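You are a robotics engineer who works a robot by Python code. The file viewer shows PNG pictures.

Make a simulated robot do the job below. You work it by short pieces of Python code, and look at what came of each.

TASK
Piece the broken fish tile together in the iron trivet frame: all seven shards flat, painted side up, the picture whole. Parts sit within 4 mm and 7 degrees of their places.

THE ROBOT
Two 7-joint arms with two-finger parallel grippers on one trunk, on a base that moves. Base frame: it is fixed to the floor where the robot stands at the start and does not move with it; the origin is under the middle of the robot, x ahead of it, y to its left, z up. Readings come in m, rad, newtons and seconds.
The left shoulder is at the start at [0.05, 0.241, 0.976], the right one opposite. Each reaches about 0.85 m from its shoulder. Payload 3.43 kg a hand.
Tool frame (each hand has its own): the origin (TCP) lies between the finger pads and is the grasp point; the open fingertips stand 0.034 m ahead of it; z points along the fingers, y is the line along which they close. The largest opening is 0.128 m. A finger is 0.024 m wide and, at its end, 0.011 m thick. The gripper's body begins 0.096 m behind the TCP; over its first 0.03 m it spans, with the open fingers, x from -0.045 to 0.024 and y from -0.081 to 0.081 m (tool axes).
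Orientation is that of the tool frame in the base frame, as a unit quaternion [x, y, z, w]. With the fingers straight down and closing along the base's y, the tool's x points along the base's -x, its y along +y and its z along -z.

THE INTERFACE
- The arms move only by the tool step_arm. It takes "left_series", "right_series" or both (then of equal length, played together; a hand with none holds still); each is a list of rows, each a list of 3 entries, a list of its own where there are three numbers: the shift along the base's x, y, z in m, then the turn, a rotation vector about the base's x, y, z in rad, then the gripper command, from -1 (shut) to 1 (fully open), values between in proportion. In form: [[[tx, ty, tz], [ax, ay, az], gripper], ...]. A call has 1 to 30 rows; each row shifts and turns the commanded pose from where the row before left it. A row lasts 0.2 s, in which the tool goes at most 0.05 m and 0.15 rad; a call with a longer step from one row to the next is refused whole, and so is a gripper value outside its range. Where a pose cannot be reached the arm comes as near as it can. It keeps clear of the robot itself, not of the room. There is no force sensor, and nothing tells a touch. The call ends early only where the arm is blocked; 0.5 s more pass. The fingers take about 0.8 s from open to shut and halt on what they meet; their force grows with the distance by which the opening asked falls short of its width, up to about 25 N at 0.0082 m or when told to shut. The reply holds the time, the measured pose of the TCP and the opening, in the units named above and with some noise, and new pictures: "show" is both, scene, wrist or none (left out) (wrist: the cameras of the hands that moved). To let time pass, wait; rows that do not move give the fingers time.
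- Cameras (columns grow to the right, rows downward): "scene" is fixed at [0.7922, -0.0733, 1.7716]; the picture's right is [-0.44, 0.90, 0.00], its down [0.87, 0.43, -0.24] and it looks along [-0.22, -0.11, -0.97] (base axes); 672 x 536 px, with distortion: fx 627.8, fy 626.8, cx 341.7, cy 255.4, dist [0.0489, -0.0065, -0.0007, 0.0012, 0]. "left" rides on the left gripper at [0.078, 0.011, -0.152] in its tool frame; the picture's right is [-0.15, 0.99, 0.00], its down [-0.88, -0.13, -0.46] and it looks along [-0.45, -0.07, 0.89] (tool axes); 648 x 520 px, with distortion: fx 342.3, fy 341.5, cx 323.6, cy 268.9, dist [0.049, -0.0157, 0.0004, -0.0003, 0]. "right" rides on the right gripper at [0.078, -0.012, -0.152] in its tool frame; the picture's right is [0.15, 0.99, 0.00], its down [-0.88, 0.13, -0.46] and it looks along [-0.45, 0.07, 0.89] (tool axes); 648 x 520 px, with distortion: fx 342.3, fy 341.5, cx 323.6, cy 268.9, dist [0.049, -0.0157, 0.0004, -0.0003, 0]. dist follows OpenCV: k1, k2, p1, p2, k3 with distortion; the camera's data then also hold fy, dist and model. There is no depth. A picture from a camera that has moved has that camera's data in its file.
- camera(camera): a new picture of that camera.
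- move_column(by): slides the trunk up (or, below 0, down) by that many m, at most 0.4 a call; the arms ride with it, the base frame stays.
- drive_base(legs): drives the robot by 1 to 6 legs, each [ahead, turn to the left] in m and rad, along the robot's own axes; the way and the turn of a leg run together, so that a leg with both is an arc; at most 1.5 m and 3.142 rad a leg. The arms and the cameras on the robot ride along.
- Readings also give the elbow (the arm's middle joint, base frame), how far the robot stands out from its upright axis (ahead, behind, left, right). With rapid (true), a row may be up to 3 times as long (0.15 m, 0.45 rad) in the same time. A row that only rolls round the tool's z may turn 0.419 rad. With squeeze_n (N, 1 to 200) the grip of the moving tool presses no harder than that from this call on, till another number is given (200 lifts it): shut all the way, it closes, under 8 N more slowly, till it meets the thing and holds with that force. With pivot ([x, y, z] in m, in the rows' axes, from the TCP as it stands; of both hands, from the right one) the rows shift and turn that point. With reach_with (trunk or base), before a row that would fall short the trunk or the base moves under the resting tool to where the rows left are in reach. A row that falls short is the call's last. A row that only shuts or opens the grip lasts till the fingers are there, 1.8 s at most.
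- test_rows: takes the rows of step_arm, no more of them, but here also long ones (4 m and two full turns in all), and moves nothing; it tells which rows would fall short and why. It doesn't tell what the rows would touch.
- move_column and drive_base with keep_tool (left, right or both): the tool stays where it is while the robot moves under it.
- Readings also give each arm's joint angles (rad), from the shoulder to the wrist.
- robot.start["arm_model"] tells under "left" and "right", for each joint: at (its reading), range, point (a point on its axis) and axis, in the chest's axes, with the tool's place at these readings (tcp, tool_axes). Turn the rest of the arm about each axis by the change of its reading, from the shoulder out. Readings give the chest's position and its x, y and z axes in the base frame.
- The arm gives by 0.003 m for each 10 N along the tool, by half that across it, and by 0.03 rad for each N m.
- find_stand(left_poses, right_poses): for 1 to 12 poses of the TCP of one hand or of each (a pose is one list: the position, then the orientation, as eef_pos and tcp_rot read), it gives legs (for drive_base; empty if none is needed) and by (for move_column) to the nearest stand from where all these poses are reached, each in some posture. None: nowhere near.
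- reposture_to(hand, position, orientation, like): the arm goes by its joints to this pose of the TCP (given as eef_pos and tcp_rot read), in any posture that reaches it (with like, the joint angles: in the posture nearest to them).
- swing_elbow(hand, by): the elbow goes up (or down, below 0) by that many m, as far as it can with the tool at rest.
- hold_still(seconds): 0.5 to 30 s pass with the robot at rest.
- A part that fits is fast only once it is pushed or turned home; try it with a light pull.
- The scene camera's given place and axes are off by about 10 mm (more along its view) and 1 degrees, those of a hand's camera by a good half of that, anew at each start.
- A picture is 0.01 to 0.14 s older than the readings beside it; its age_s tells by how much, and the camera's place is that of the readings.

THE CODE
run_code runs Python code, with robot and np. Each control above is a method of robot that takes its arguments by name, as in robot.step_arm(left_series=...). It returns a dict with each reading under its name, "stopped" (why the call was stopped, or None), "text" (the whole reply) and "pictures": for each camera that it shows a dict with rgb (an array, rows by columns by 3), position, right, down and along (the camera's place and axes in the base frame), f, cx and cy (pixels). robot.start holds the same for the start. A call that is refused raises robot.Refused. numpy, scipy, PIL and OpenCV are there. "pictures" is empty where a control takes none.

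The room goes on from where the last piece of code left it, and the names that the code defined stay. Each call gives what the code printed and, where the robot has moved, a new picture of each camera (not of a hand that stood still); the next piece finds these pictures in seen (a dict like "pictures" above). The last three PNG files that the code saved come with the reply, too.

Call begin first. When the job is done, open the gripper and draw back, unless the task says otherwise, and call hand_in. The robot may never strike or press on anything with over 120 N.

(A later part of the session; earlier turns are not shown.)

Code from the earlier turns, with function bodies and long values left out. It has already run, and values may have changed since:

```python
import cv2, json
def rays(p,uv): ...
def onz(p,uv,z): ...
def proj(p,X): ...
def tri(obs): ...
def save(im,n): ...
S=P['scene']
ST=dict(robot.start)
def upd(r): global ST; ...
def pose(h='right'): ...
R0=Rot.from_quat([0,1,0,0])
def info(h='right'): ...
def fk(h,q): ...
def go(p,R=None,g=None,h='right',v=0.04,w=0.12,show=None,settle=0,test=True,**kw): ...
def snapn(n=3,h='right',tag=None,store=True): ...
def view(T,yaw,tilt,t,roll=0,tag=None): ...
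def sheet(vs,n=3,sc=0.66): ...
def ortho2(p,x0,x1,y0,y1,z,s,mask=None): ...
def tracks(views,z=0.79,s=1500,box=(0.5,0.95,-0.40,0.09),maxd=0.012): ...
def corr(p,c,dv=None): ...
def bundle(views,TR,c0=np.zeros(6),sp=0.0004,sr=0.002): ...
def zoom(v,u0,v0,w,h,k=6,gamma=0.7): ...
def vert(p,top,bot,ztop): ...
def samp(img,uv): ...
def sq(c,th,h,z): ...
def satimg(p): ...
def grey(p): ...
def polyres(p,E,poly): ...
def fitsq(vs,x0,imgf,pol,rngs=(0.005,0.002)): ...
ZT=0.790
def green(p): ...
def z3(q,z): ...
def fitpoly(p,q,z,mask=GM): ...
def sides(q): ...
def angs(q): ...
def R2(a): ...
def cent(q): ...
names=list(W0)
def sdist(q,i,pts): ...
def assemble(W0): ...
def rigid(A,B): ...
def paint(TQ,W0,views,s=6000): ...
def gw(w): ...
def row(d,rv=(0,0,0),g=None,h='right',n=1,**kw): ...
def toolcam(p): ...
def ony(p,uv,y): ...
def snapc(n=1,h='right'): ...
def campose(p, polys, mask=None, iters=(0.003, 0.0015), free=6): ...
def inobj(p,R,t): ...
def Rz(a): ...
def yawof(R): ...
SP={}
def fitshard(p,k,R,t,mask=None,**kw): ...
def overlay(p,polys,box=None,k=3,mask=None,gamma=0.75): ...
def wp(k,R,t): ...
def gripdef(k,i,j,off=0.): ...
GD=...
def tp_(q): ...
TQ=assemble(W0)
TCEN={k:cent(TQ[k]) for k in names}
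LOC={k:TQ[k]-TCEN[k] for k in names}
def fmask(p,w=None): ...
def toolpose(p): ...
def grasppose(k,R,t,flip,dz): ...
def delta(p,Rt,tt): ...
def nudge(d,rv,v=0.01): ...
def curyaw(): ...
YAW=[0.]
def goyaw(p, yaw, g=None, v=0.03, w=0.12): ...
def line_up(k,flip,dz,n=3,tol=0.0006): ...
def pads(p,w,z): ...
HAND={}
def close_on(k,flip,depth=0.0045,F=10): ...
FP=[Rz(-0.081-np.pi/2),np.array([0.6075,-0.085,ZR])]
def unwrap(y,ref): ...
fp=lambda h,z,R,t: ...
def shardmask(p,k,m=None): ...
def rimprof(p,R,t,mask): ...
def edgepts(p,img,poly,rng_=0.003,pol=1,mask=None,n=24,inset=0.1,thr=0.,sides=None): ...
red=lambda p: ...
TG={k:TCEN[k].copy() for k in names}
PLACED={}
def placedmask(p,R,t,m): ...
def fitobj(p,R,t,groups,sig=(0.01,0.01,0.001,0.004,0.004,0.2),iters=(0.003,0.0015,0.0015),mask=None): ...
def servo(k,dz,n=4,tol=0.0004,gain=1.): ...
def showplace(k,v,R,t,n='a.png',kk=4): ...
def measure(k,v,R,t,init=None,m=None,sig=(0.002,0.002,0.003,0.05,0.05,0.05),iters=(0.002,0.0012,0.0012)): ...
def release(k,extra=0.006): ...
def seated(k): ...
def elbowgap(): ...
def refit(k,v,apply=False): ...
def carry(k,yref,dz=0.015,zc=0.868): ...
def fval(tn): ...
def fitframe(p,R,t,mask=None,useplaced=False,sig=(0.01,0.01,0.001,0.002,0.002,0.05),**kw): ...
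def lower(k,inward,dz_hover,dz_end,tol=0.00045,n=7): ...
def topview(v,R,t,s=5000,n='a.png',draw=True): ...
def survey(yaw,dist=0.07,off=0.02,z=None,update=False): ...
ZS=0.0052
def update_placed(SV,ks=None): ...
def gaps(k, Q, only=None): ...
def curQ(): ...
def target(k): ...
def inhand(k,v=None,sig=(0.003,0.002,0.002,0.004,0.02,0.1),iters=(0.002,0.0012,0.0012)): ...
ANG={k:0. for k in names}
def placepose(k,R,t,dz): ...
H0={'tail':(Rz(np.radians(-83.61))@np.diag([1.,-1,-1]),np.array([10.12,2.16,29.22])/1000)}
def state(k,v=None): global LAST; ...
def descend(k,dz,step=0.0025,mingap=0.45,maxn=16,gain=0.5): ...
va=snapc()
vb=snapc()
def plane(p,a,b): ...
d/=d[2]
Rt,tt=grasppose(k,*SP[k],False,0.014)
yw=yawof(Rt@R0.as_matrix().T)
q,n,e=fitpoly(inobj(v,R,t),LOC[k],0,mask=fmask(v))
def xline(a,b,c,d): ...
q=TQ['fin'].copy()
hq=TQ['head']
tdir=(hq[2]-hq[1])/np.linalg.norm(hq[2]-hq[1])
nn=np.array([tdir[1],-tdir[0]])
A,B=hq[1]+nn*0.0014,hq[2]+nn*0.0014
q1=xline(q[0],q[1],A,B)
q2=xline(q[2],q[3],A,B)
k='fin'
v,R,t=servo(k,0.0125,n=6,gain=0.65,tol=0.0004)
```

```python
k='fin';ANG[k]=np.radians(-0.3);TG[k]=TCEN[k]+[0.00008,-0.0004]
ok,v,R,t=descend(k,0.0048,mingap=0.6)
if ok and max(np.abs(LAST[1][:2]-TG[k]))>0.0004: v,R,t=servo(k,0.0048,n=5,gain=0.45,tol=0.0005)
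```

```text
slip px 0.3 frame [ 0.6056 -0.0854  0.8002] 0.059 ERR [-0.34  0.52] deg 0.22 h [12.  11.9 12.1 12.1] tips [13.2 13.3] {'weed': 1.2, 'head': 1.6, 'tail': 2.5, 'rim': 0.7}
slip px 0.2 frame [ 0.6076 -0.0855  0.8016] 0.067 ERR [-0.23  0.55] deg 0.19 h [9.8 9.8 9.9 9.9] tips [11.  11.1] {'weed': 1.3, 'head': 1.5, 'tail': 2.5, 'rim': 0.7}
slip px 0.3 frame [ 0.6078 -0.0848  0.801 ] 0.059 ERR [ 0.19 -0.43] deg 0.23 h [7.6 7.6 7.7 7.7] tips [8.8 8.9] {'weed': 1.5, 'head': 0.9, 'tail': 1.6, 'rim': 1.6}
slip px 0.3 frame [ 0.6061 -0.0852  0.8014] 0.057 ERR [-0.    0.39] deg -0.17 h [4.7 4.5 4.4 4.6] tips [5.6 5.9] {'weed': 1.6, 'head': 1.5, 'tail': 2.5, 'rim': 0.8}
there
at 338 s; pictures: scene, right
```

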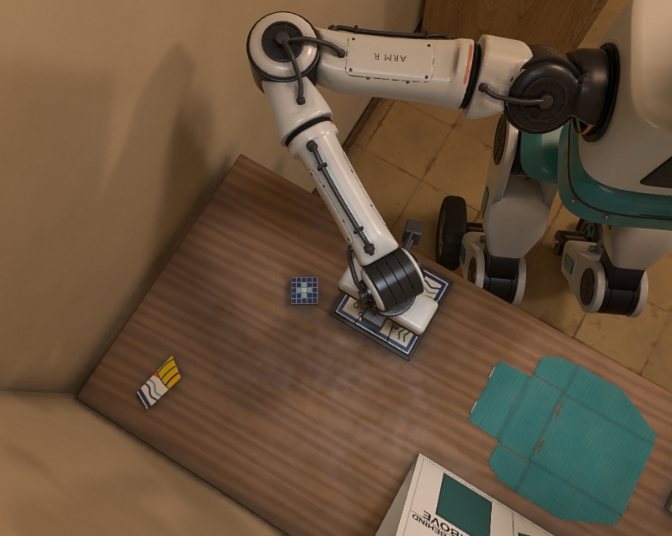

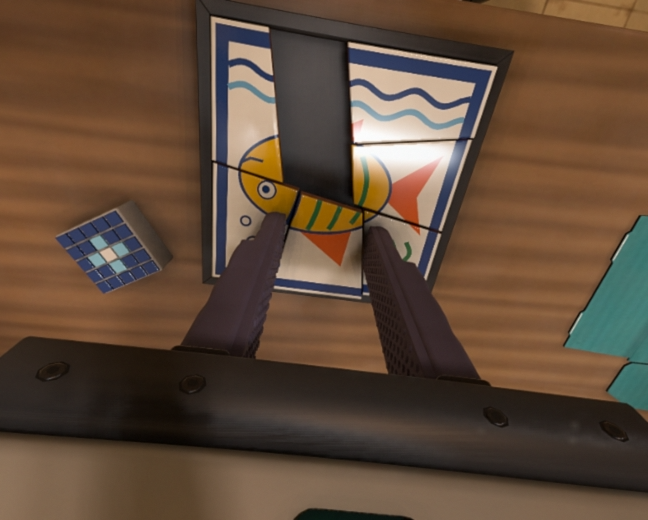

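```python
release('fin',0.005);PLACED['fin']=(Rz(np.radians(-0.4)),np.r_[TCEN['fin']+[0.0001,0],ZS])
SV=[survey(5,0.07,0.025),survey(95,0.07,0.025),survey(185,0.07,0.025)];update_placed(SV);print(elbowgap())
save(np.hstack([topview(*s,n=None,s=4000) for s in SV]),'b.png')
target('belly')
```

```text
opened 0.0533
frame [ 0.6061 -0.0861  0.8007] -94.88 {'cnt': [[28, 23, 29, 30], [8, 0, 0, 0]], 'med': 0.043}
  seated wave err mm [-0.64 -0.32] deg -0.08 top z [2.6 3.1 5.1 5. ] {'cnt': [[27, 28, 30, 30]], 'med': 0.043}
  seated weed err mm [-0.1 -0.5] deg -0.04 top z [4.6 4.7 4.7 4.6] {'cnt': [[30, 26, 30, 30]], 'med': 0.035}
  seated head err mm [-0.09 -0.42] deg -0.61 top z [5.1 4.7 5.2 5.8] {'cnt': [[26, 23, 24, 17]], 'med': 0.055}
  seated glare err mm [ 0.02 -0.26] deg -0.2 top z [5.1 4.9 4.6 4.6] {'cnt': [[27, 30, 30, 26]], 'med': 0.025}
  seated tail err mm [ 0.11 -0.41] deg -0.03 top z [3.3 4.2 4.7 3.4] {'cnt': [[26, 30, 26, 28]], 'med': 0.056}
  seated fin err mm [-0.25 -0.02] deg -0.47 top z [4.  4.3 5.2 4.7] {'cnt': [[30, 22, 30, 30]], 'med': 0.05}
frame [ 0.6068 -0.0853  0.8001] -94.79 {'cnt': [[29, 29, 23, 29], [6, 0, 0, 0]], 'med': 0.059}
  seated wave err mm [-0.5  -0.09] deg -0.2 top z [4.1 4.5 5.2 5. ] {'cnt': [[25, 28, 30, 30]], 'med': 0.062}
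  seated weed err mm [-0.11 -0.31] deg -0.16 top z [4.6 4.6 4.6 4.6] {'cnt': [[28, 28, 29, 2]], 'med': 0.042}
  seated head err mm [ 0.15 -0.29] deg -0.47 top z [5.  4.6 3.6 4.1] {'cnt': [[30, 25, 25, 30]], 'med': 0.051}
  seated glare err mm [ 0.09 -0.11] deg -0.25 top z [5.6 5.1 5.2 5.7] {'cnt': [[30, 30, 30, 30]], 'med': 0.02}
  seated tail err mm [-0.17 -0.66] deg -0.44 top z [2.8 4.2 4.  2.5] {'cnt': [[26, 30, 26, 30]], 'med': 0.057}
  seated fin err mm [-0.38 -0.  ] deg -0.78 top z [3.2 4.3 6.6 4.6] {'cnt': [[29, 21, 30, 30]], 'med': 0.064}
frame [ 0.6061 -0.0843  0.8006] -94.99 {'cnt': [[30, 30, 29, 23], [5, 0, 0, 0]], 'med': 0.044}
  seated wave err mm [-0.4   0.09] deg 0.24 top z [5.2 5.5 5.2 5. ] {'cnt': [[30, 28, 0, 30]], 'med': 0.065}
  seated weed err mm [-0.09 -0.32] deg -0.03 top z [4.1 4.9 5.7 4.6] {'cnt': [[30, 28, 27, 30]], 'med': 0.05}
  seated head err mm [-0.1  -0.12] deg -0.39 top z [5.4 5.4 4.9 4.8] {'cnt': [[30, 23, 27, 30]], 'med': 0.04}
  seated glare err mm [-0.2   0.18] deg -0.19 top z [5.4 5.3 5.3 5.5] {'cnt': [[27, 30, 30, 30]], 'med': 0.046}
  seated tail err mm [ 0.26 -0.51] deg -0.28 top z [4.4 5.7 5.  3.7] {'cnt': [[30, 30, 25, 30]], 'med': 0.044}
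  seated fin err mm [-0.23  0.18] deg -0.36 top z [5.6 5.  4.4 5.5] {'cnt': [[30, 18, 30, 27]], 'med': 0.053}
wave [([-0.53, -0.23], np.float64(0.08)), ([-0.34, 0.1], np.float64(-0.03)), ([-0.37, 0.07], np.float64(0.16))]
weed [([-0.01, -0.61], np.float64(-0.02)), ([0.07, -0.31], np.float64(-0.22)), ([-0.02, -0.39], np.float64(-0.15))]
head [([0.01, -0.38], np.float64(-0.48)), ([0.16, -0.27], np.float64(-0.49)), ([-0.12, -0.08], np.float64(-0.53))]
glare [([-0.03, -0.24], np.float64(-0.2)), ([0.1, -0.13], np.float64(-0.24)), ([-0.13, 0.13], np.float64(-0.21))]
tail [([0.3, -0.59], np.float64(-0.23)), ([0.41, -0.48], np.float64(-0.28)), ([0.21, -0.43], np.float64(-0.1))]
fin [([-0.18, -0.21], np.float64(-0.37)), ([-0.1, 0.09], np.float64(-0.42)), ([-0.28, 0.18], np.float64(-0.34))]
0.046
belly target offset [ 0.04 -0.02] -0.1 [('glare', np.float64(1.4)), ('glare', np.float64(1.6)), ('wave', np.float64(2.0)), ('wave', np.float64(1.9)), ('tail', np.float64(1.4)), ('tail', np.float64(1.4)), ('fin', np.float64(1.4)), ('fin', np.float64(1.4)), ('head', np.float64(1.1)), ('head', np.float64(1.2)), ('rim', np.float64(0.9)), ('rim', np.float64(0.9))]
at 352 s; pictures: scene, right
```

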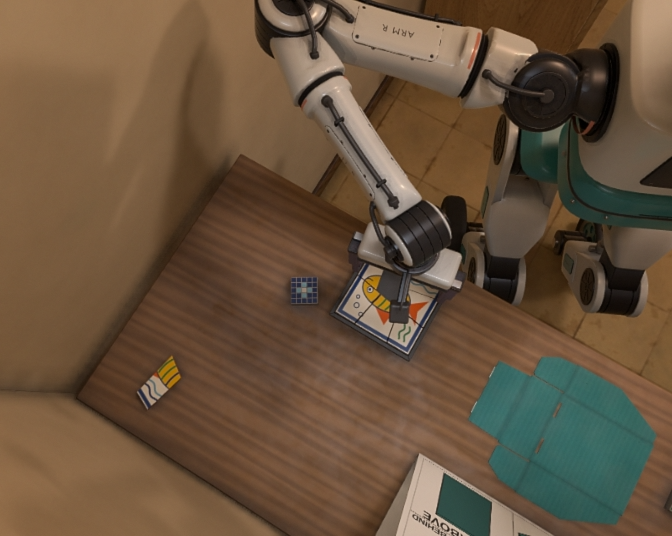

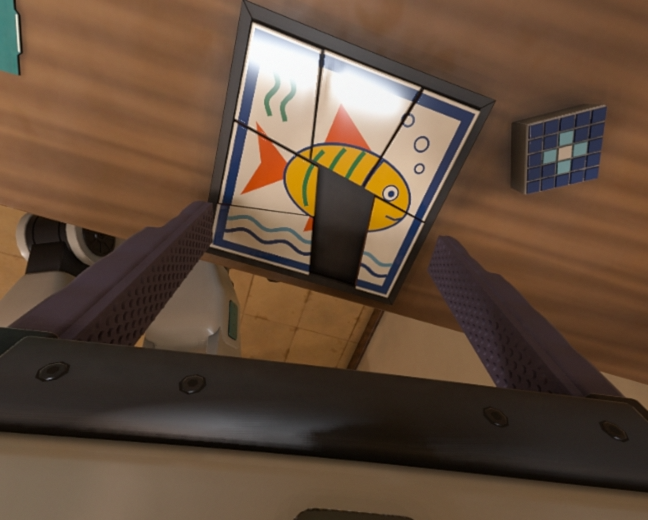

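```python
k='belly';Rt,tt=grasppose(k,*SP[k],True,0.014);yw=yawof(Rt@R0.as_matrix().T);print(tt,np.degrees(yw),GD[k])
goyaw([0.66,-0.11,0.89],np.radians(90));goyaw([0.76,-0.19,0.89],yw,g=gw(GD[k]['w']+0.016))
r=upd(robot.drive_base(legs=[[0,-0.23],[0.098,0]],keep_tool='right'));print(elbowgap(),ST['robot x, y, heading'],r['stopped'])
goyaw(tt+[-0.03,0.03,0.025],yw,v=0.025);info();goyaw(tt,yw,v=0.008)
v,R,t=line_up(k,True,0.010,n=2);info()
q,n,e=fitpoly(inobj(v,R,t),LOC[k],0,mask=fmask(v));print('shape',n,((q-LOC[k])*1000).round(2).tolist())
save(overlay(v,[wp(k,R,t)]+pads(v,v['w'],ZT),k=5),'b.png')
```

```text
[ 0.89228079 -0.36221341  0.838     ] -17.672578802575316 {'a': array([-0.20498333,  0.97876546]), 'c': array([-0.97876546, -0.20498333]), 'cen': array([ 0.00097284, -0.00286134]), 'w': np.float64(0.034614895868774524), 'half': np.float64(1.4254837551130484)}
0.055 [0.315, 0.193, 0.116] None
right t 368.5 p [ 0.8611 -0.3327  0.8632] eul [-17.83   0.26   0.19] w 0.0511 elbow [0.567, -0.2965, 1.0443] q [1.148, 1.103, -0.815, 1.025, 1.213, -1.785, 0.243] out [0.53, 0.28, 0.393, 0.654]
belly t [ 0.8888 -0.3597  0.789 ] {'cnt': [[28, 30, 27, 29]], 'med': 0.058} d [-2.2  2.1 -5.3] rv [ 0.001 -0.001  0.006]
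belly t [ 0.8884 -0.3605  0.7887] {'cnt': [[28, 30, 28, 28]], 'med': 0.052} d [-0.2  0.2  0.7] rv [ 0.001 -0.    -0.003]
right t 371.0 p [ 0.892  -0.3604  0.8322] eul [-17.36  -0.02  -0.11] w 0.0511 elbow [0.6128, -0.2626, 1.0459] q [1.253, 0.942, -0.859, 0.639, 1.094, -1.679, 0.024] out [0.556, 0.28, 0.393, 0.684]
shape [28 30 28 28] [[0.01, -0.02], [-0.16, 0.04], [-0.05, 0.01], [0.19, -0.07]]
at 371 s; pictures: scene, right, left, b.png
```

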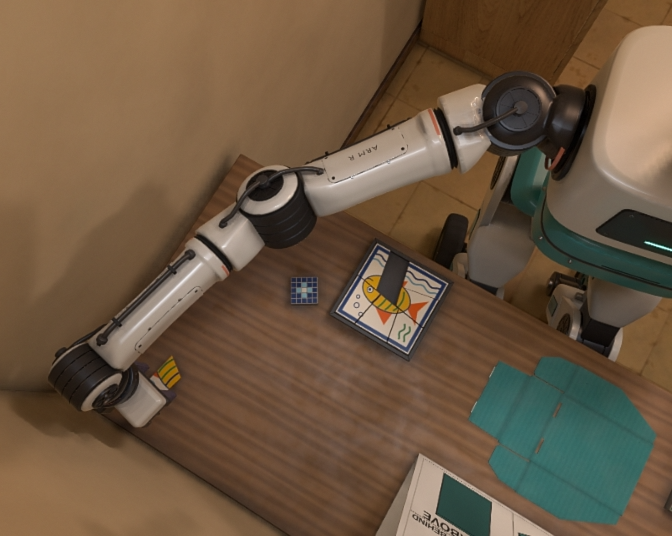

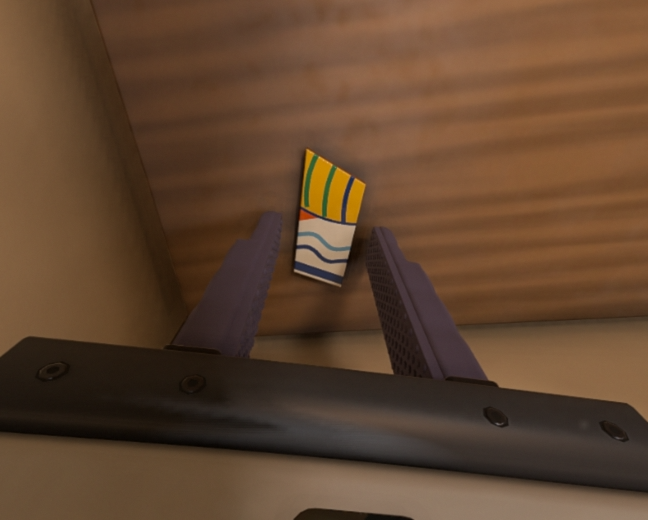

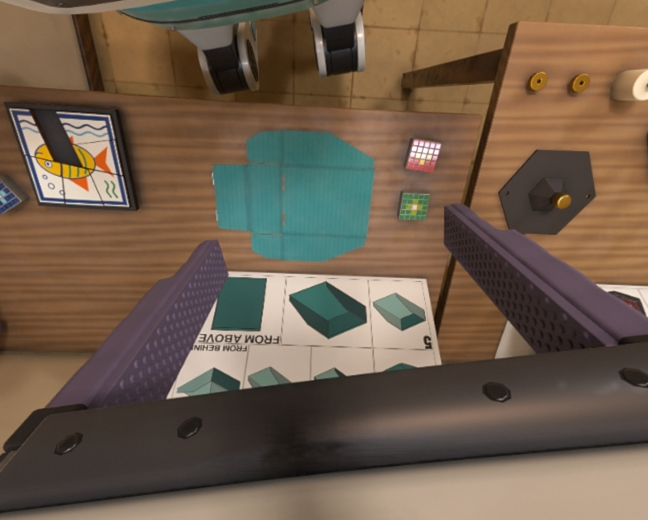

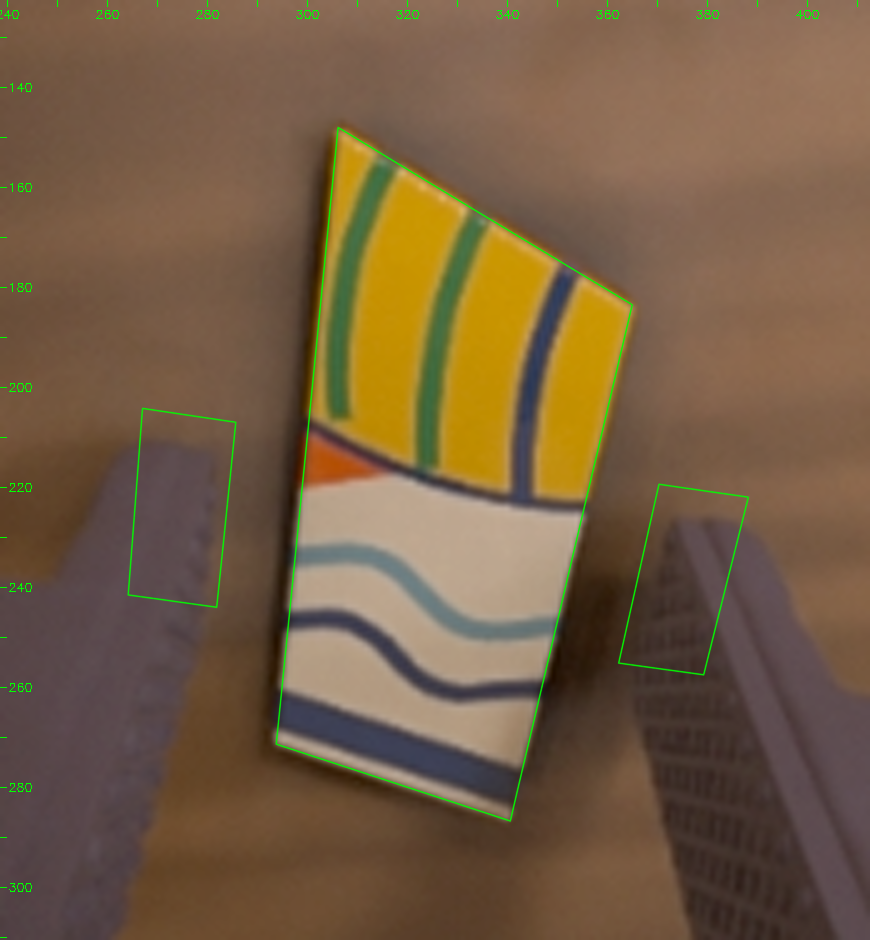

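```python
k='belly';qs=[]
for dz in (0.003,-0.002,-0.002,0.003,-0.002):
    nudge([0,0,dz],[0,0,0]);v=snapc();R,t,inf=fitshard(v,k,*SP[k],sig=(0.01,0.01,0.001,0.002,0.002,0.2))
    q,n,e=fitpoly(v,onz(v,proj(v,wp(k,R,t)),ZT)[:,:2],ZT,mask=fmask(v));th,tt_=rigid(q,LOC[k]);qs.append(q@R2(th).T+tt_);print(t.round(4),pose()[0][2],(sides(q)*1000).round(2))
q=np.mean(qs,0);print(((q-LOC[k])*1000).round(2));LOC[k]=q;TQ[k]=q+TCEN[k]
v=close_on(k,True,depth=0.004)
row([-0.002,0.002,0.008],n=3);row([0,0,0],n=2);v=inhand(k);refit(k,v);H0[k]=HAND[k];target(k)
save(overlay(toolcam(v),[wp(k,*HAND[k])],k=5),'a.png')
```

```text
[ 0.888  -0.3593  0.7891] 0.836 [76.78 32.97 69.54 38.65]
[ 0.889  -0.3599  0.7897] 0.8335 [77.05 33.   69.73 38.81]
[ 0.8877 -0.3605  0.7889] 0.8343 [76.72 32.89 69.37 38.69]
[ 0.8873 -0.3617  0.7878] 0.8362 [76.22 32.77 69.07 38.36]
[ 0.8888 -0.3593  0.7882] 0.833 [76.45 32.78 69.1  38.56]
[[ 0.06 -0.32]
 [-0.02  0.28]
 [-0.13  0.34]
 [ 0.09 -0.29]]
belly t [ 0.8871 -0.3594  0.7899] {'cnt': [[28, 30, 28, 29]], 'med': 0.033} d [0.  0.6 1.3] rv [ 0.001 -0.    -0.006]
belly t [ 0.8875 -0.3607  0.7907] {'cnt': [[28, 30, 28, 28]], 'med': 0.045} d [-0.2 -0.8 -0.2] rv [ 0.003  0.001 -0.007]
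belly t [ 0.8884 -0.3612  0.7898] {'cnt': [[28, 30, 27, 28]], 'med': 0.036} d [ 0.6  0.8 -0.1] rv [0.001 0.001 0.003]
belly t [ 0.8882 -0.359   0.789 ] {'cnt': [[28, 30, 28, 28]], 'med': 0.03} d [-0.1 -0.5  0.6] rv [0.001 0.    0.002]
 before [ 3.46 -0.44 29.43] 101.7
 in hand belly t [ 3.43 -0.29 29.96] tilt [ 0.001  -0.0006] yaw 101.88 {'cnt': [[13, 30, 14, 28]], 'med': 0.033} w 0.0332
 in hand belly t [ 3.47 -0.33 29.84] tilt [-0.0011 -0.0002] yaw 101.93 {'cnt': [[13, 30, 12, 28]], 'med': 0.044} w 0.0332
refit [18 30 14 28] [[-0.07, -0.02], [0.3, 0.03], [-0.05, -0.03], [0.0, 0.04]]
belly target offset [ 0.08 -0.03] -0.23 [('glare', np.float64(1.5)), ('glare', np.float64(1.5)), ('wave', np.float64(2.1)), ('wave', np.float64(1.9)), ('tail', np.float64(1.6)), ('tail', np.float64(1.5)), ('fin', np.float64(1.7)), ('fin', np.float64(1.7)), ('head', np.float64(1.4)), ('head', np.float64(1.5)), ('rim', np.float64(1.2)), ('rim', np.float64(1.1))]
at 381 s; pictures: scene, right, a.png
```

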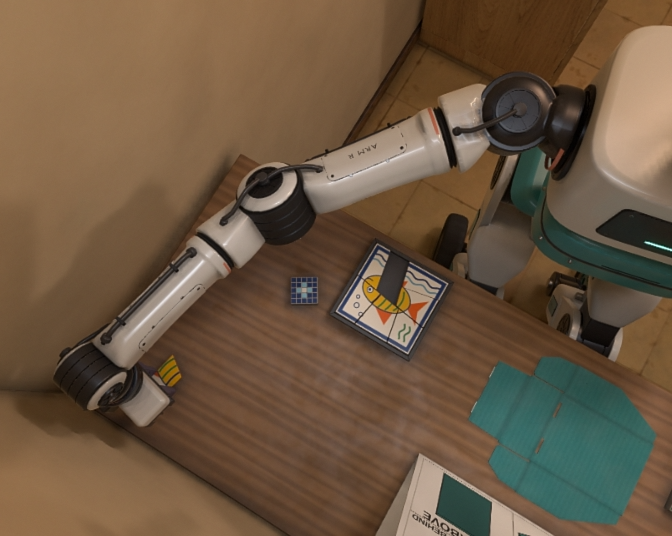

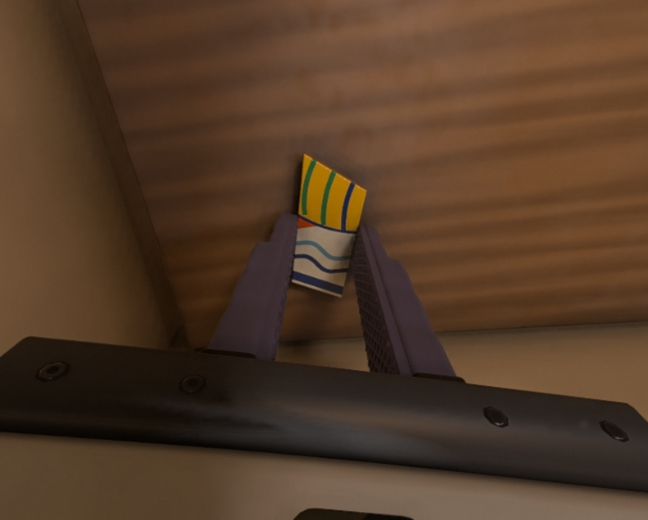

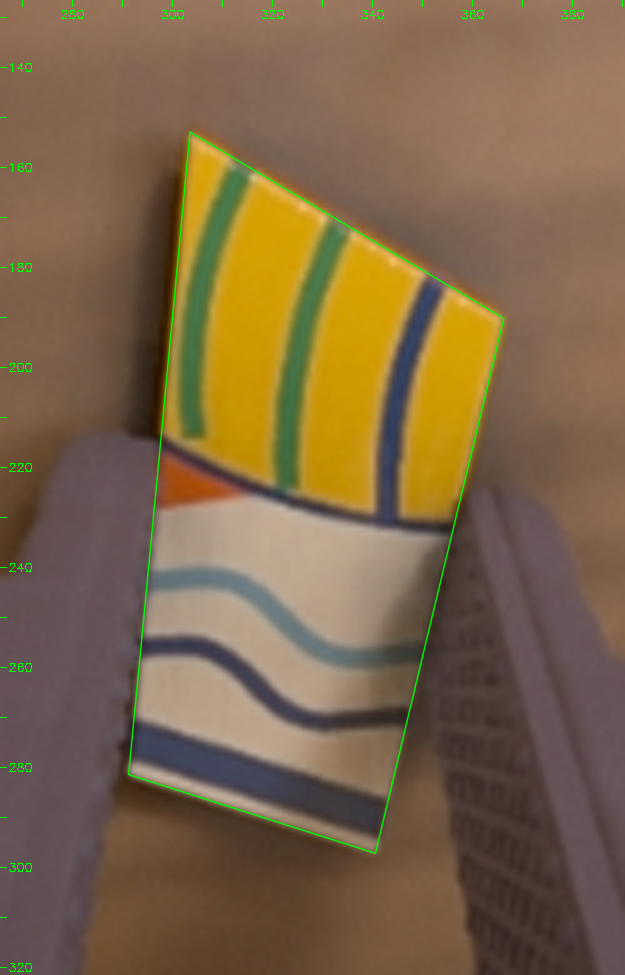

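```python
goyaw([0.76,-0.21,0.85],YAW[0],v=0.015)
r=upd(robot.drive_base(legs=[[-0.098,0],[0,0.23]],keep_tool='right'));print(elbowgap(),ST['robot x, y, heading'],r['stopped'])
k='belly';v=inhand(k);H0[k]=HAND[k]
ANG[k]=np.radians(-0.15);TG[k]=TCEN[k]+[0.00008,0.00015]
carry(k,187,dz=0.02)
v,R,t=servo(k,0.0125,n=6,gain=0.65,tol=0.0004);showplace(k,v,R,t);info()
```

```text
0.069 [0.2199, 0.1795, 0.35] None
 in hand belly t [ 3.32 -0.31 30.06] tilt [-0.0024  0.0011] yaw 101.95 {'cnt': [[13, 24, 8, 28]], 'med': 0.041} w 0.0332
to [ 0.5719 -0.0975  0.8561] 186.81494276646887
 elbow 0.056 [0.733, 1.735, -0.799, 1.936, 1.669, -1.468, -0.288]
 elbow 0.048 [0.789, 1.869, -0.887, 2.241, 1.682, -1.381, -1.278]
 elbow 0.049 [0.808, 1.927, -0.899, 2.489, 1.677, -1.351, -2.278]
slip px 0.2 frame [ 0.6065 -0.0846  0.8008] 0.074 ERR [-1.52 -0.98] deg 0.01 h [20.2 19.5 19.4 20. ] tips [20.9 21. ] {'glare': 3.1, 'wave': 0.3, 'tail': -0.2, 'fin': 2.7, 'head': 2.4, 'rim': 0.4}
slip px 0.3 frame [ 0.6065 -0.0827  0.8007] 0.076 ERR [ 0.34 -1.17] deg 0.01 h [15.6 15.  14.9 15.5] tips [16.4 16.4] {'glare': 1.3, 'wave': 2.1, 'tail': 1.6, 'fin': 2.6, 'head': 2.3, 'rim': 0.2}
slip px 0.3 frame [ 0.6067 -0.0837  0.8015] 0.08 ERR [ 0.45 -1.01] deg -0.05 h [12.9 13.  13.1 13.1] tips [14.1 14.3] {'glare': 1.2, 'wave': 2.2, 'tail': 1.7, 'fin': 2.4, 'head': 2.1, 'rim': 0.3}
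slip px 0.4 frame [ 0.6065 -0.0839  0.8003] 0.08 ERR [-0.79  0.56] deg 0.01 h [12.8 13.  12.9 12.6] tips [14.1 13.9] {'glare': 2.1, 'wave': 1.4, 'tail': 0.9, 'fin': 1.1, 'head': 0.8, 'rim': 1.9}
slip px 0.3 frame [ 0.6061 -0.0843  0.8009] 0.081 ERR [-0.26 -0.09] deg -0.04 h [12.7 12.8 12.9 12.9] tips [13.9 14.1] {'glare': 1.7, 'wave': 1.7, 'tail': 1.3, 'fin': 1.6, 'head': 1.3, 'rim': 1.2}
right t 403.5 p [ 0.573  -0.0982  0.8495] eul [-173.23   -0.36    0.21] w 0.0332 elbow [0.401, -0.3289, 1.1635] q [0.775, 1.908, -0.941, 2.485, 1.613, -1.306, -2.262] out [0.349, 0.28, 0.394, 0.608]
at 404 s; pictures: scene, right, left, a.png
```

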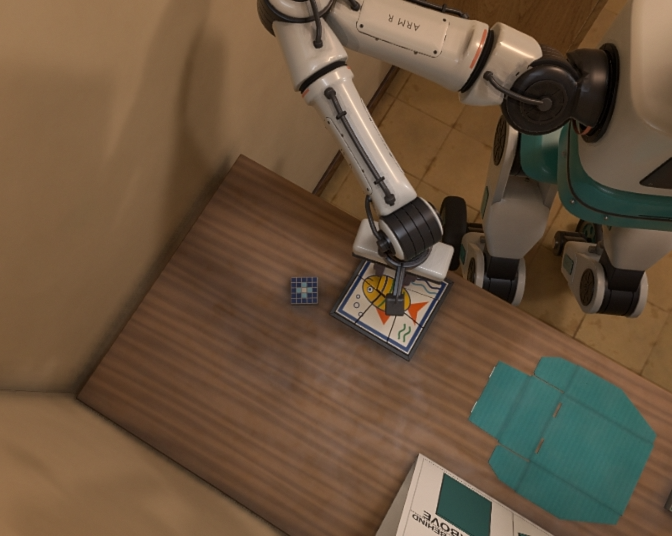

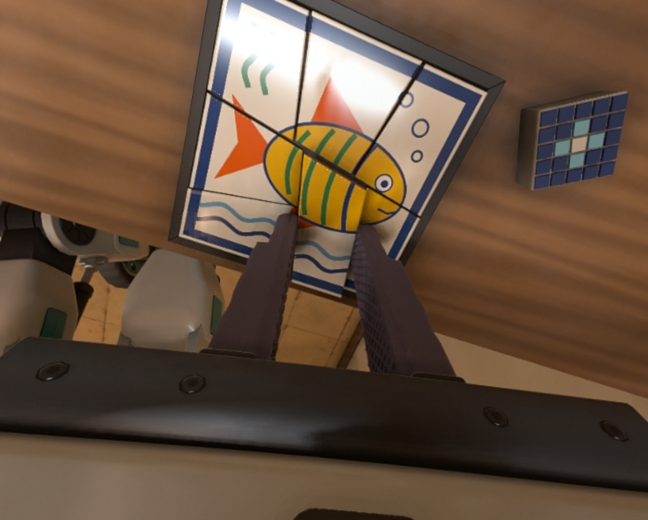

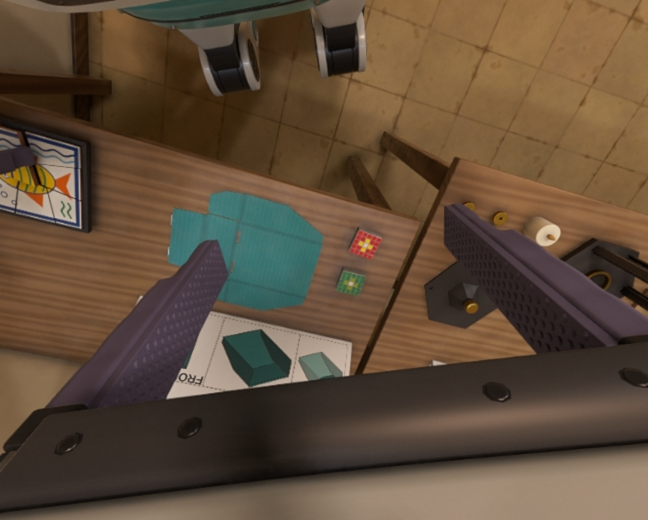

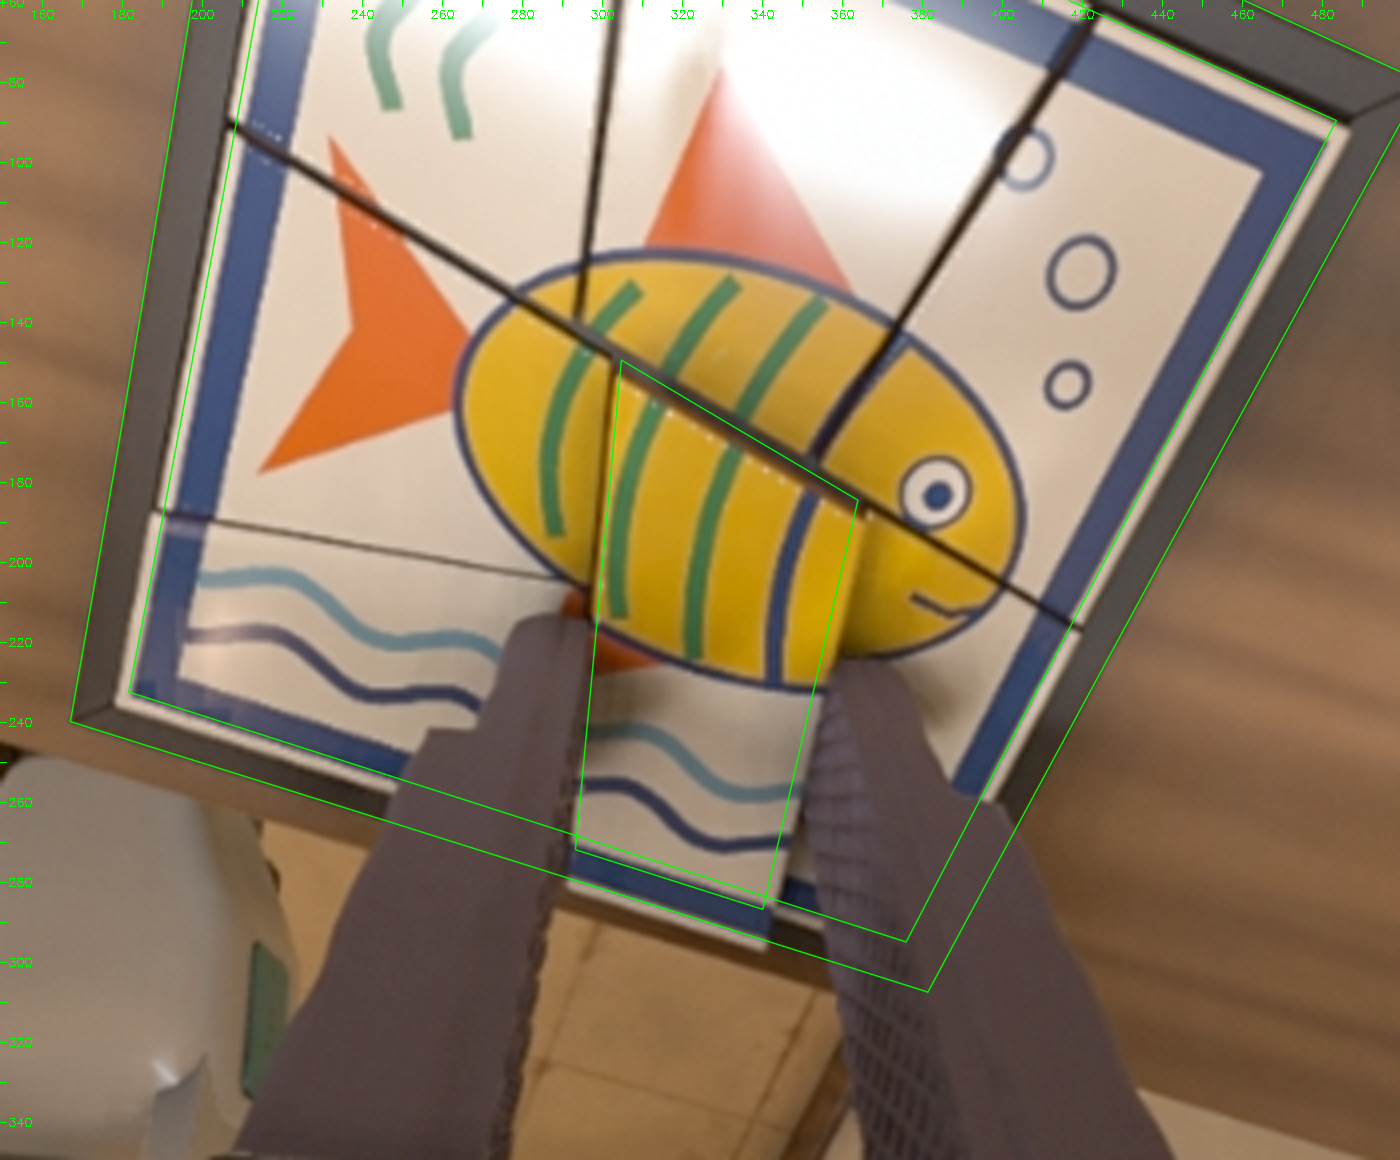

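```python
ok,v,R,t=descend(k,0.0048,mingap=0.7)
if ok and (max(np.abs(LAST[1][:2]-TG[k]))>0.0005 or LAST[3]['rim']<1.0): v,R,t=servo(k,0.0048,n=6,gain=0.45,tol=0.0005)
```

```text
slip px 0.3 frame [ 0.6061 -0.0843  0.8009] 0.079 ERR [-0.26 -0.1 ] deg -0.04 h [12.7 12.8 12.9 12.9] tips [13.9 14.1] {'glare': 1.7, 'wave': 1.7, 'tail': 1.3, 'fin': 1.6, 'head': 1.3, 'rim': 1.2}
slip px 0.4 frame [ 0.6071 -0.0847  0.8008] 0.072 ERR [-0.25 -0.1 ] deg -0.0 h [10.4 10.5 10.6 10.6] tips [11.6 11.8] {'glare': 1.7, 'wave': 1.7, 'tail': 1.3, 'fin': 1.7, 'head': 1.3, 'rim': 1.3}
slip px 0.5 frame [ 0.6066 -0.0849  0.8007] 0.08 ERR [ 0.15 -0.66] deg 0.02 h [8.4 8.2 8.1 8.2] tips [9.5 9.4] {'glare': 1.3, 'wave': 2.0, 'tail': 1.5, 'fin': 2.2, 'head': 1.8, 'rim': 0.7}
slip px 0.3 frame [ 0.6069 -0.0839  0.8008] 0.075 ERR [-0.38  0.25] deg 0.0 h [6.1 6.  5.9 6. ] tips [7.3 7.2] {'glare': 1.7, 'wave': 1.7, 'tail': 1.2, 'fin': 1.3, 'head': 1.0, 'rim': 1.6}
slip px 0.4 frame [ 0.6064 -0.0844  0.801 ] 0.081 ERR [ 0.32 -0.65] deg -0.0 h [5.  4.9 4.8 4.9] tips [6.2 6.1] {'glare': 1.2, 'wave': 2.2, 'tail': 1.7, 'fin': 2.1, 'head': 1.8, 'rim': 0.7}
there
slip px 0.4 frame [ 0.6064 -0.0844  0.801 ] 0.08 ERR [ 0.32 -0.65] deg 0.0 h [5.  4.9 4.8 4.9] tips [6.2 6.1] {'glare': 1.2, 'wave': 2.2, 'tail': 1.7, 'fin': 2.1, 'head': 1.8, 'rim': 0.7}
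slip px 0.4 frame [ 0.6064 -0.0844  0.801 ] 0.077 ERR [ 0.29 -0.6 ] deg 0.01 h [5.1 4.9 4.8 4.9] tips [6.2 6.1] {'glare': 1.2, 'wave': 2.1, 'tail': 1.7, 'fin': 2.1, 'head': 1.7, 'rim': 0.8}
slip px 0.3 frame [ 0.6063 -0.0839  0.8022] 0.08 ERR [-0.39  0.28] deg 0.01 h [4.9 4.8 4.7 4.7] tips [6.1 6. ] {'glare': 1.7, 'wave': 1.7, 'tail': 1.2, 'fin': 1.3, 'head': 1.0, 'rim': 1.6}
at 408 s; pictures: scene, right
```

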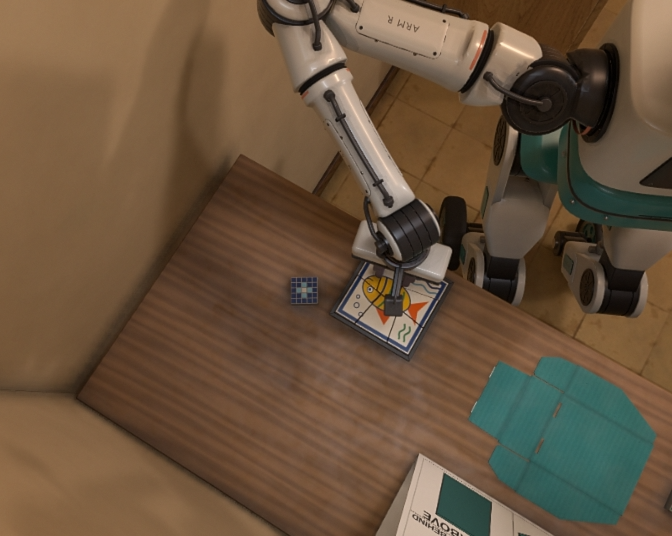

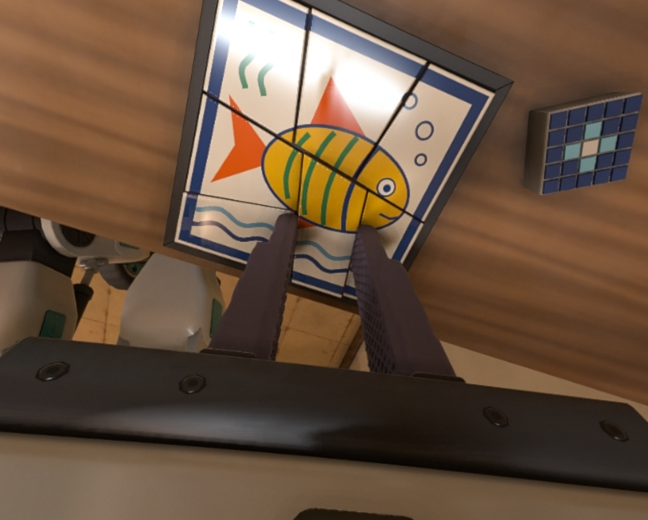

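```python
release('belly',0.005);PLACED['belly']=(Rz(np.radians(-0.15)),np.r_[TCEN['belly']+[-0.0003,0.0004],ZS])
SV=[survey(185,0.07,0.025),survey(95,0.07,0.025),survey(5,0.07,0.025)];update_placed(SV);print(elbowgap())
save(np.hstack([topview(*s,n=None,s=3500,draw=False) for s in SV]),'b.png')
```

```text
opened 0.0382
frame [ 0.607  -0.0843  0.8015] -94.93 {'cnt': [[30, 30, 28, 23], [0, 0, 0, 0]], 'med': 0.043}
  seated wave err mm [-0.48  0.13] deg 0.01 top z [5.  5.4 5.6 5.3] {'cnt': [[29, 27, 0, 30]], 'med': 0.056}
  seated weed err mm [-0.08 -0.33] deg -0.03 top z [4.2 5.  5.5 4.5] {'cnt': [[30, 27, 26, 30]], 'med': 0.043}
  seated head err mm [-0.05 -0.09] deg -0.48 top z [5.1 5.1 4.9 4.8] {'cnt': [[30, 23, 25, 30]], 'med': 0.04}
  seated glare err mm [-0.2   0.19] deg -0.17 top z [5.5 5.2 5.3 5.6] {'cnt': [[28, 30, 30, 30]], 'med': 0.04}
  seated tail err mm [ 0.16 -0.58] deg -0.32 top z [4.1 5.2 4.5 3.6] {'cnt': [[29, 30, 24, 30]], 'med': 0.051}
  seated fin err mm [-0.22  0.15] deg -0.28 top z [5.5 4.6 4.7 6. ] {'cnt': [[30, 18, 30, 27]], 'med': 0.053}
  seated belly err mm [-0.56  0.59] deg -0.3 top z [5.  4.9 4.8 5. ] {'cnt': [[30, 30, 28, 30]], 'med': 0.047}
frame [ 0.6073 -0.0845  0.8013] -94.92 {'cnt': [[30, 27, 23, 29], [0, 0, 0, 0]], 'med': 0.051}
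  seated wave err mm [-0.47 -0.07] deg -0.2 top z [4.1 4.5 5.3 5. ] {'cnt': [[25, 28, 30, 30]], 'med': 0.047}
  seated weed err mm [-0.03 -0.33] deg 0.01 top z [4.6 4.9 5.1 4.7] {'cnt': [[29, 27, 29, 4]], 'med': 0.047}
  seated head err mm [ 0.17 -0.24] deg -0.42 top z [4.8 4.5 3.7 3.9] {'cnt': [[30, 27, 26, 30]], 'med': 0.055}
  seated glare err mm [0.07 0.01] deg -0.21 top z [5.8 5.2 5.3 5.9] {'cnt': [[30, 30, 30, 30]], 'med': 0.029}
  seated tail err mm [-0.09 -0.59] deg -0.44 top z [3.7 4.3 4.1 3.5] {'cnt': [[27, 30, 25, 30]], 'med': 0.078}
  seated fin err mm [-0.46 -0.01] deg -0.78 top z [2.9 4.2 7.  4.5] {'cnt': [[30, 20, 30, 30]], 'med': 0.065}
  seated belly err mm [-0.4   0.47] deg -0.28 top z [5.1 4.7 4.8 5.3] {'cnt': [[28, 30, 29, 29]], 'med': 0.043}
frame [ 0.6064 -0.0861  0.8005] -94.8 {'cnt': [[28, 23, 29, 30], [0, 0, 0, 0]], 'med': 0.045}
  seated wave err mm [-0.69 -0.38] deg -0.1 top z [2.4 3.  4.9 4.7] {'cnt': [[29, 29, 30, 30]], 'med': 0.037}
  seated weed err mm [-0.07 -0.59] deg -0.05 top z [4.9 4.8 4.8 4.9] {'cnt': [[30, 25, 30, 30]], 'med': 0.041}
  seated head err mm [-0.05 -0.5 ] deg -0.72 top z [5.2 4.8 5.3 5.8] {'cnt': [[27, 24, 27, 17]], 'med': 0.045}
  seated glare err mm [-0.14 -0.3 ] deg -0.29 top z [4.5 4.9 5.2 5. ] {'cnt': [[30, 30, 30, 26]], 'med': 0.027}
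  seated tail err mm [-0.1  -0.47] deg -0.09 top z [3.7 3.8 3.9 3.7] {'cnt': [[26, 30, 29, 30]], 'med': 0.049}
  seated fin err mm [-0.22 -0.06] deg -0.51 top z [4.3 4.6 5.2 4.8] {'cnt': [[30, 21, 30, 30]], 'med': 0.063}
  seated belly err mm [-0.56  0.31] deg -0.36 top z [4.5 5.1 4.8 4.3] {'cnt': [[26, 30, 30, 30]], 'med': 0.047}
wave [([-0.46, 0.09], np.float64(0.1)), ([-0.33, 0.14], np.float64(-0.02)), ([-0.54, -0.27], np.float64(0.07))]
weed [([-0.01, -0.39], np.float64(-0.14)), ([0.07, -0.34], np.float64(-0.13)), ([0.0, -0.67], np.float64(-0.02))]
head [([-0.08, -0.07], np.float64(-0.53)), ([0.16, -0.22], np.float64(-0.45)), ([0.01, -0.46], np.float64(-0.55))]
glare [([-0.14, 0.15], np.float64(-0.19)), ([0.08, -0.04], np.float64(-0.18)), ([-0.14, -0.33], np.float64(-0.21))]
tail [([0.14, -0.48], np.float64(-0.19)), ([0.25, -0.48], np.float64(-0.31)), ([0.11, -0.63], np.float64(-0.17))]
fin [([-0.26, 0.18], np.float64(-0.26)), ([-0.08, 0.1], np.float64(-0.28)), ([-0.17, -0.2], np.float64(-0.44))]
belly [([-0.58, 0.64], np.float64(-0.27)), ([-0.42, 0.5], np.float64(-0.22)), ([-0.57, 0.28], np.float64(-0.32))]
0.059
at 421 s; pictures: scene, right, b.png
```

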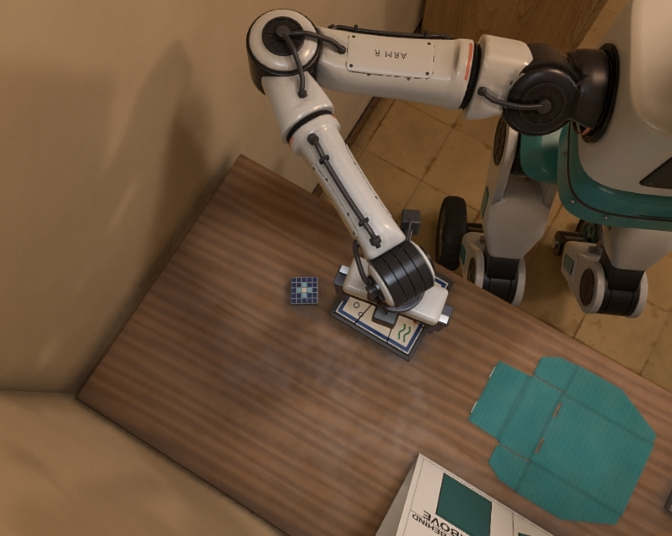

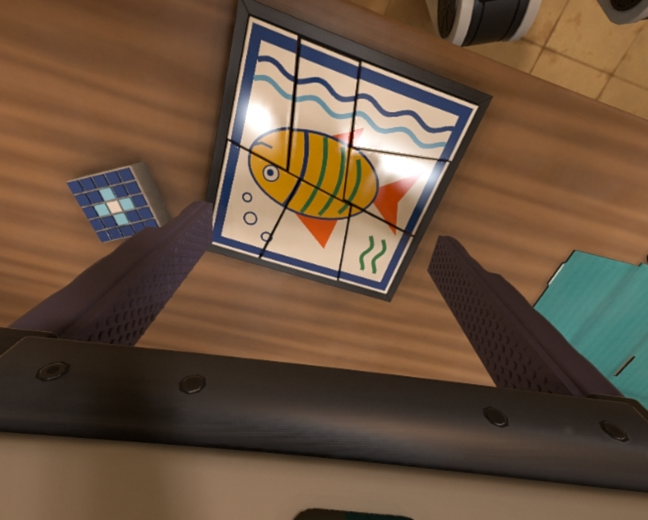

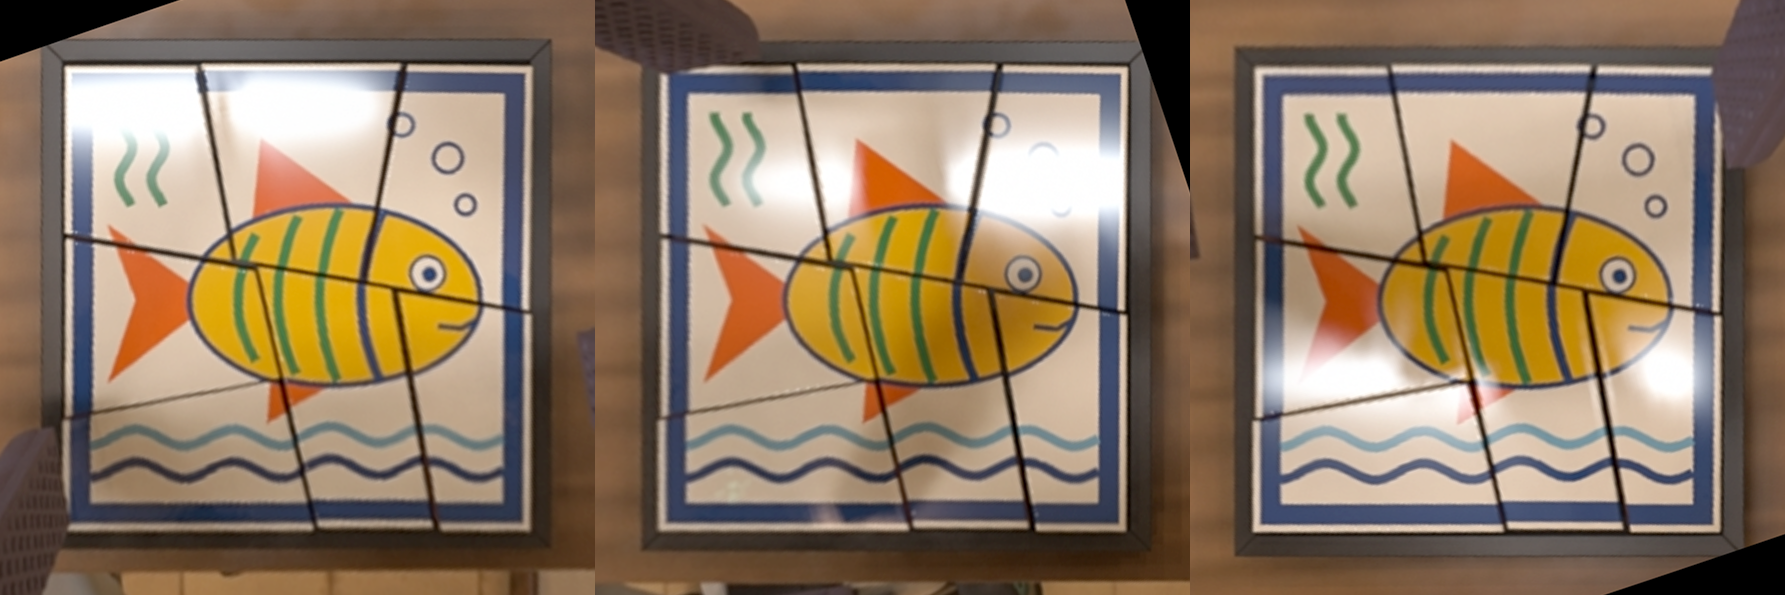

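```python
vs=[inobj(*s) for s in SV]
TRk=tracks(vs,z=ZS,s=2500,box=(-0.07,0.07,-0.07,0.07),maxd=0.004)
Xs=np.array([tri([(vs[j],uv) for j,uv in t])[0] for t in TRk])
Q=curQ()
for k in names:
    m=[cv2.pointPolygonTest((Q[k]*1000).astype(np.float32),(float(x[0]*1000),float(x[1]*1000)),True)>-0.5 for x in Xs]
    z=Xs[m,2]*1000;print(k,len(z),np.percentile(z,[10,50,90]).round(1) if len(z) else None)
goyaw([0.66,-0.08,0.98],np.radians(5),g=1.0);goyaw([0.66,0.08,1.02],np.radians(15));info()
upd(robot.hold_still(seconds=3))
s=robot.camera(camera='scene')['pictures']['scene']
save(np.hstack([S['rgb'][140:,60:],s['rgb'][140:,60:]]),'a.png')
v=snapc(2);R,t,inf=fitframe(v,*FP,iters=(0.004,0.002,0.0015));print('frame',t.round(4),inf)
```

```text
weed 2 [4.2 4.3 4.3]
tail 1 [4.3 4.3 4.3]
belly 13 [3.6 4.2 4.4]
head 9 [4.2 4.3 4.4]
glare 19 [3.6 4.2 4.4]
fin 1 [4.3 4.3 4.3]
wave 2 [4.4 4.4 4.5]
right t 424.7 p [0.6606 0.0806 1.0189] eul [14.82 -0.14  0.21] w 0.1281 elbow [0.6069, -0.1952, 1.1495] q [1.838, 0.96, -1.346, 1.983, 1.902, -1.902, 1.187] out [0.427, 0.28, 0.394, 0.549]
frame [ 0.6072 -0.0874  0.7988] {'cnt': [[0, 12, 30, 0], [0, 0, 0, 13], [0, 0, 0, 0]], 'med': 0.055}
at 428 s; pictures: scene, right, a.png
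```

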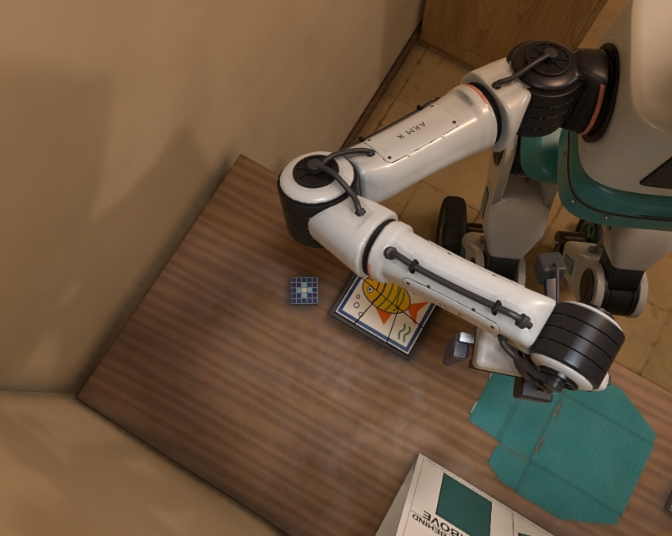

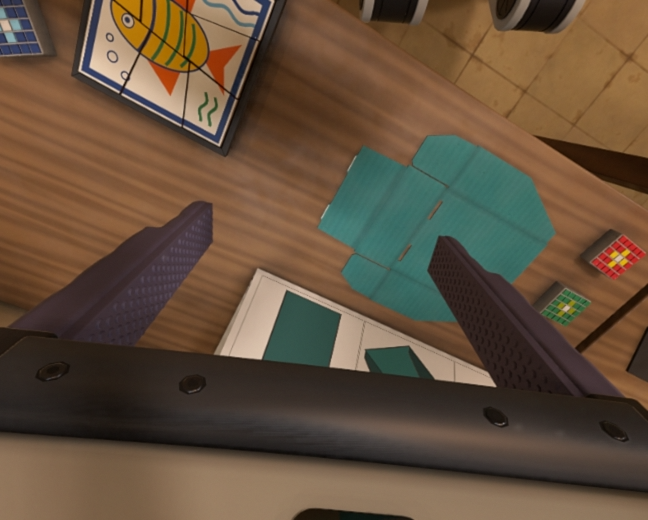

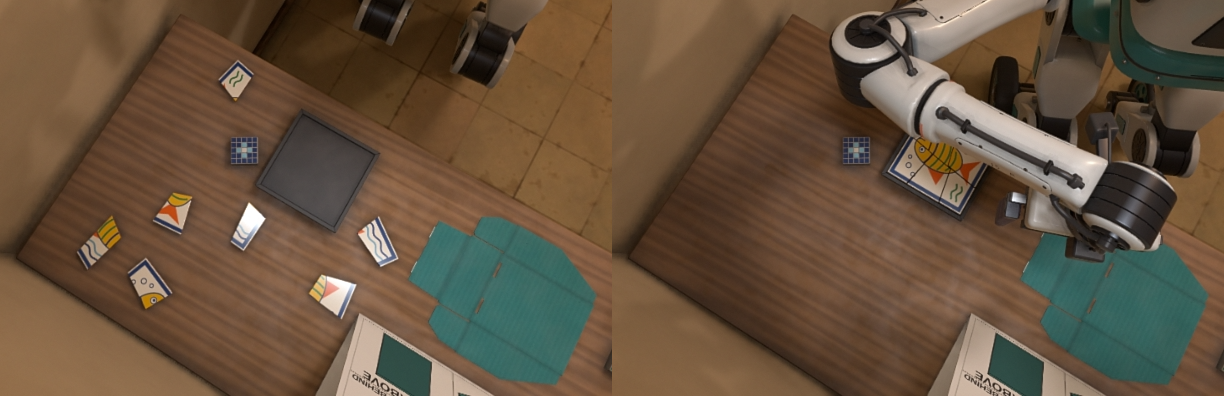

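Request:
hand_in()

```text
Handed in.
```

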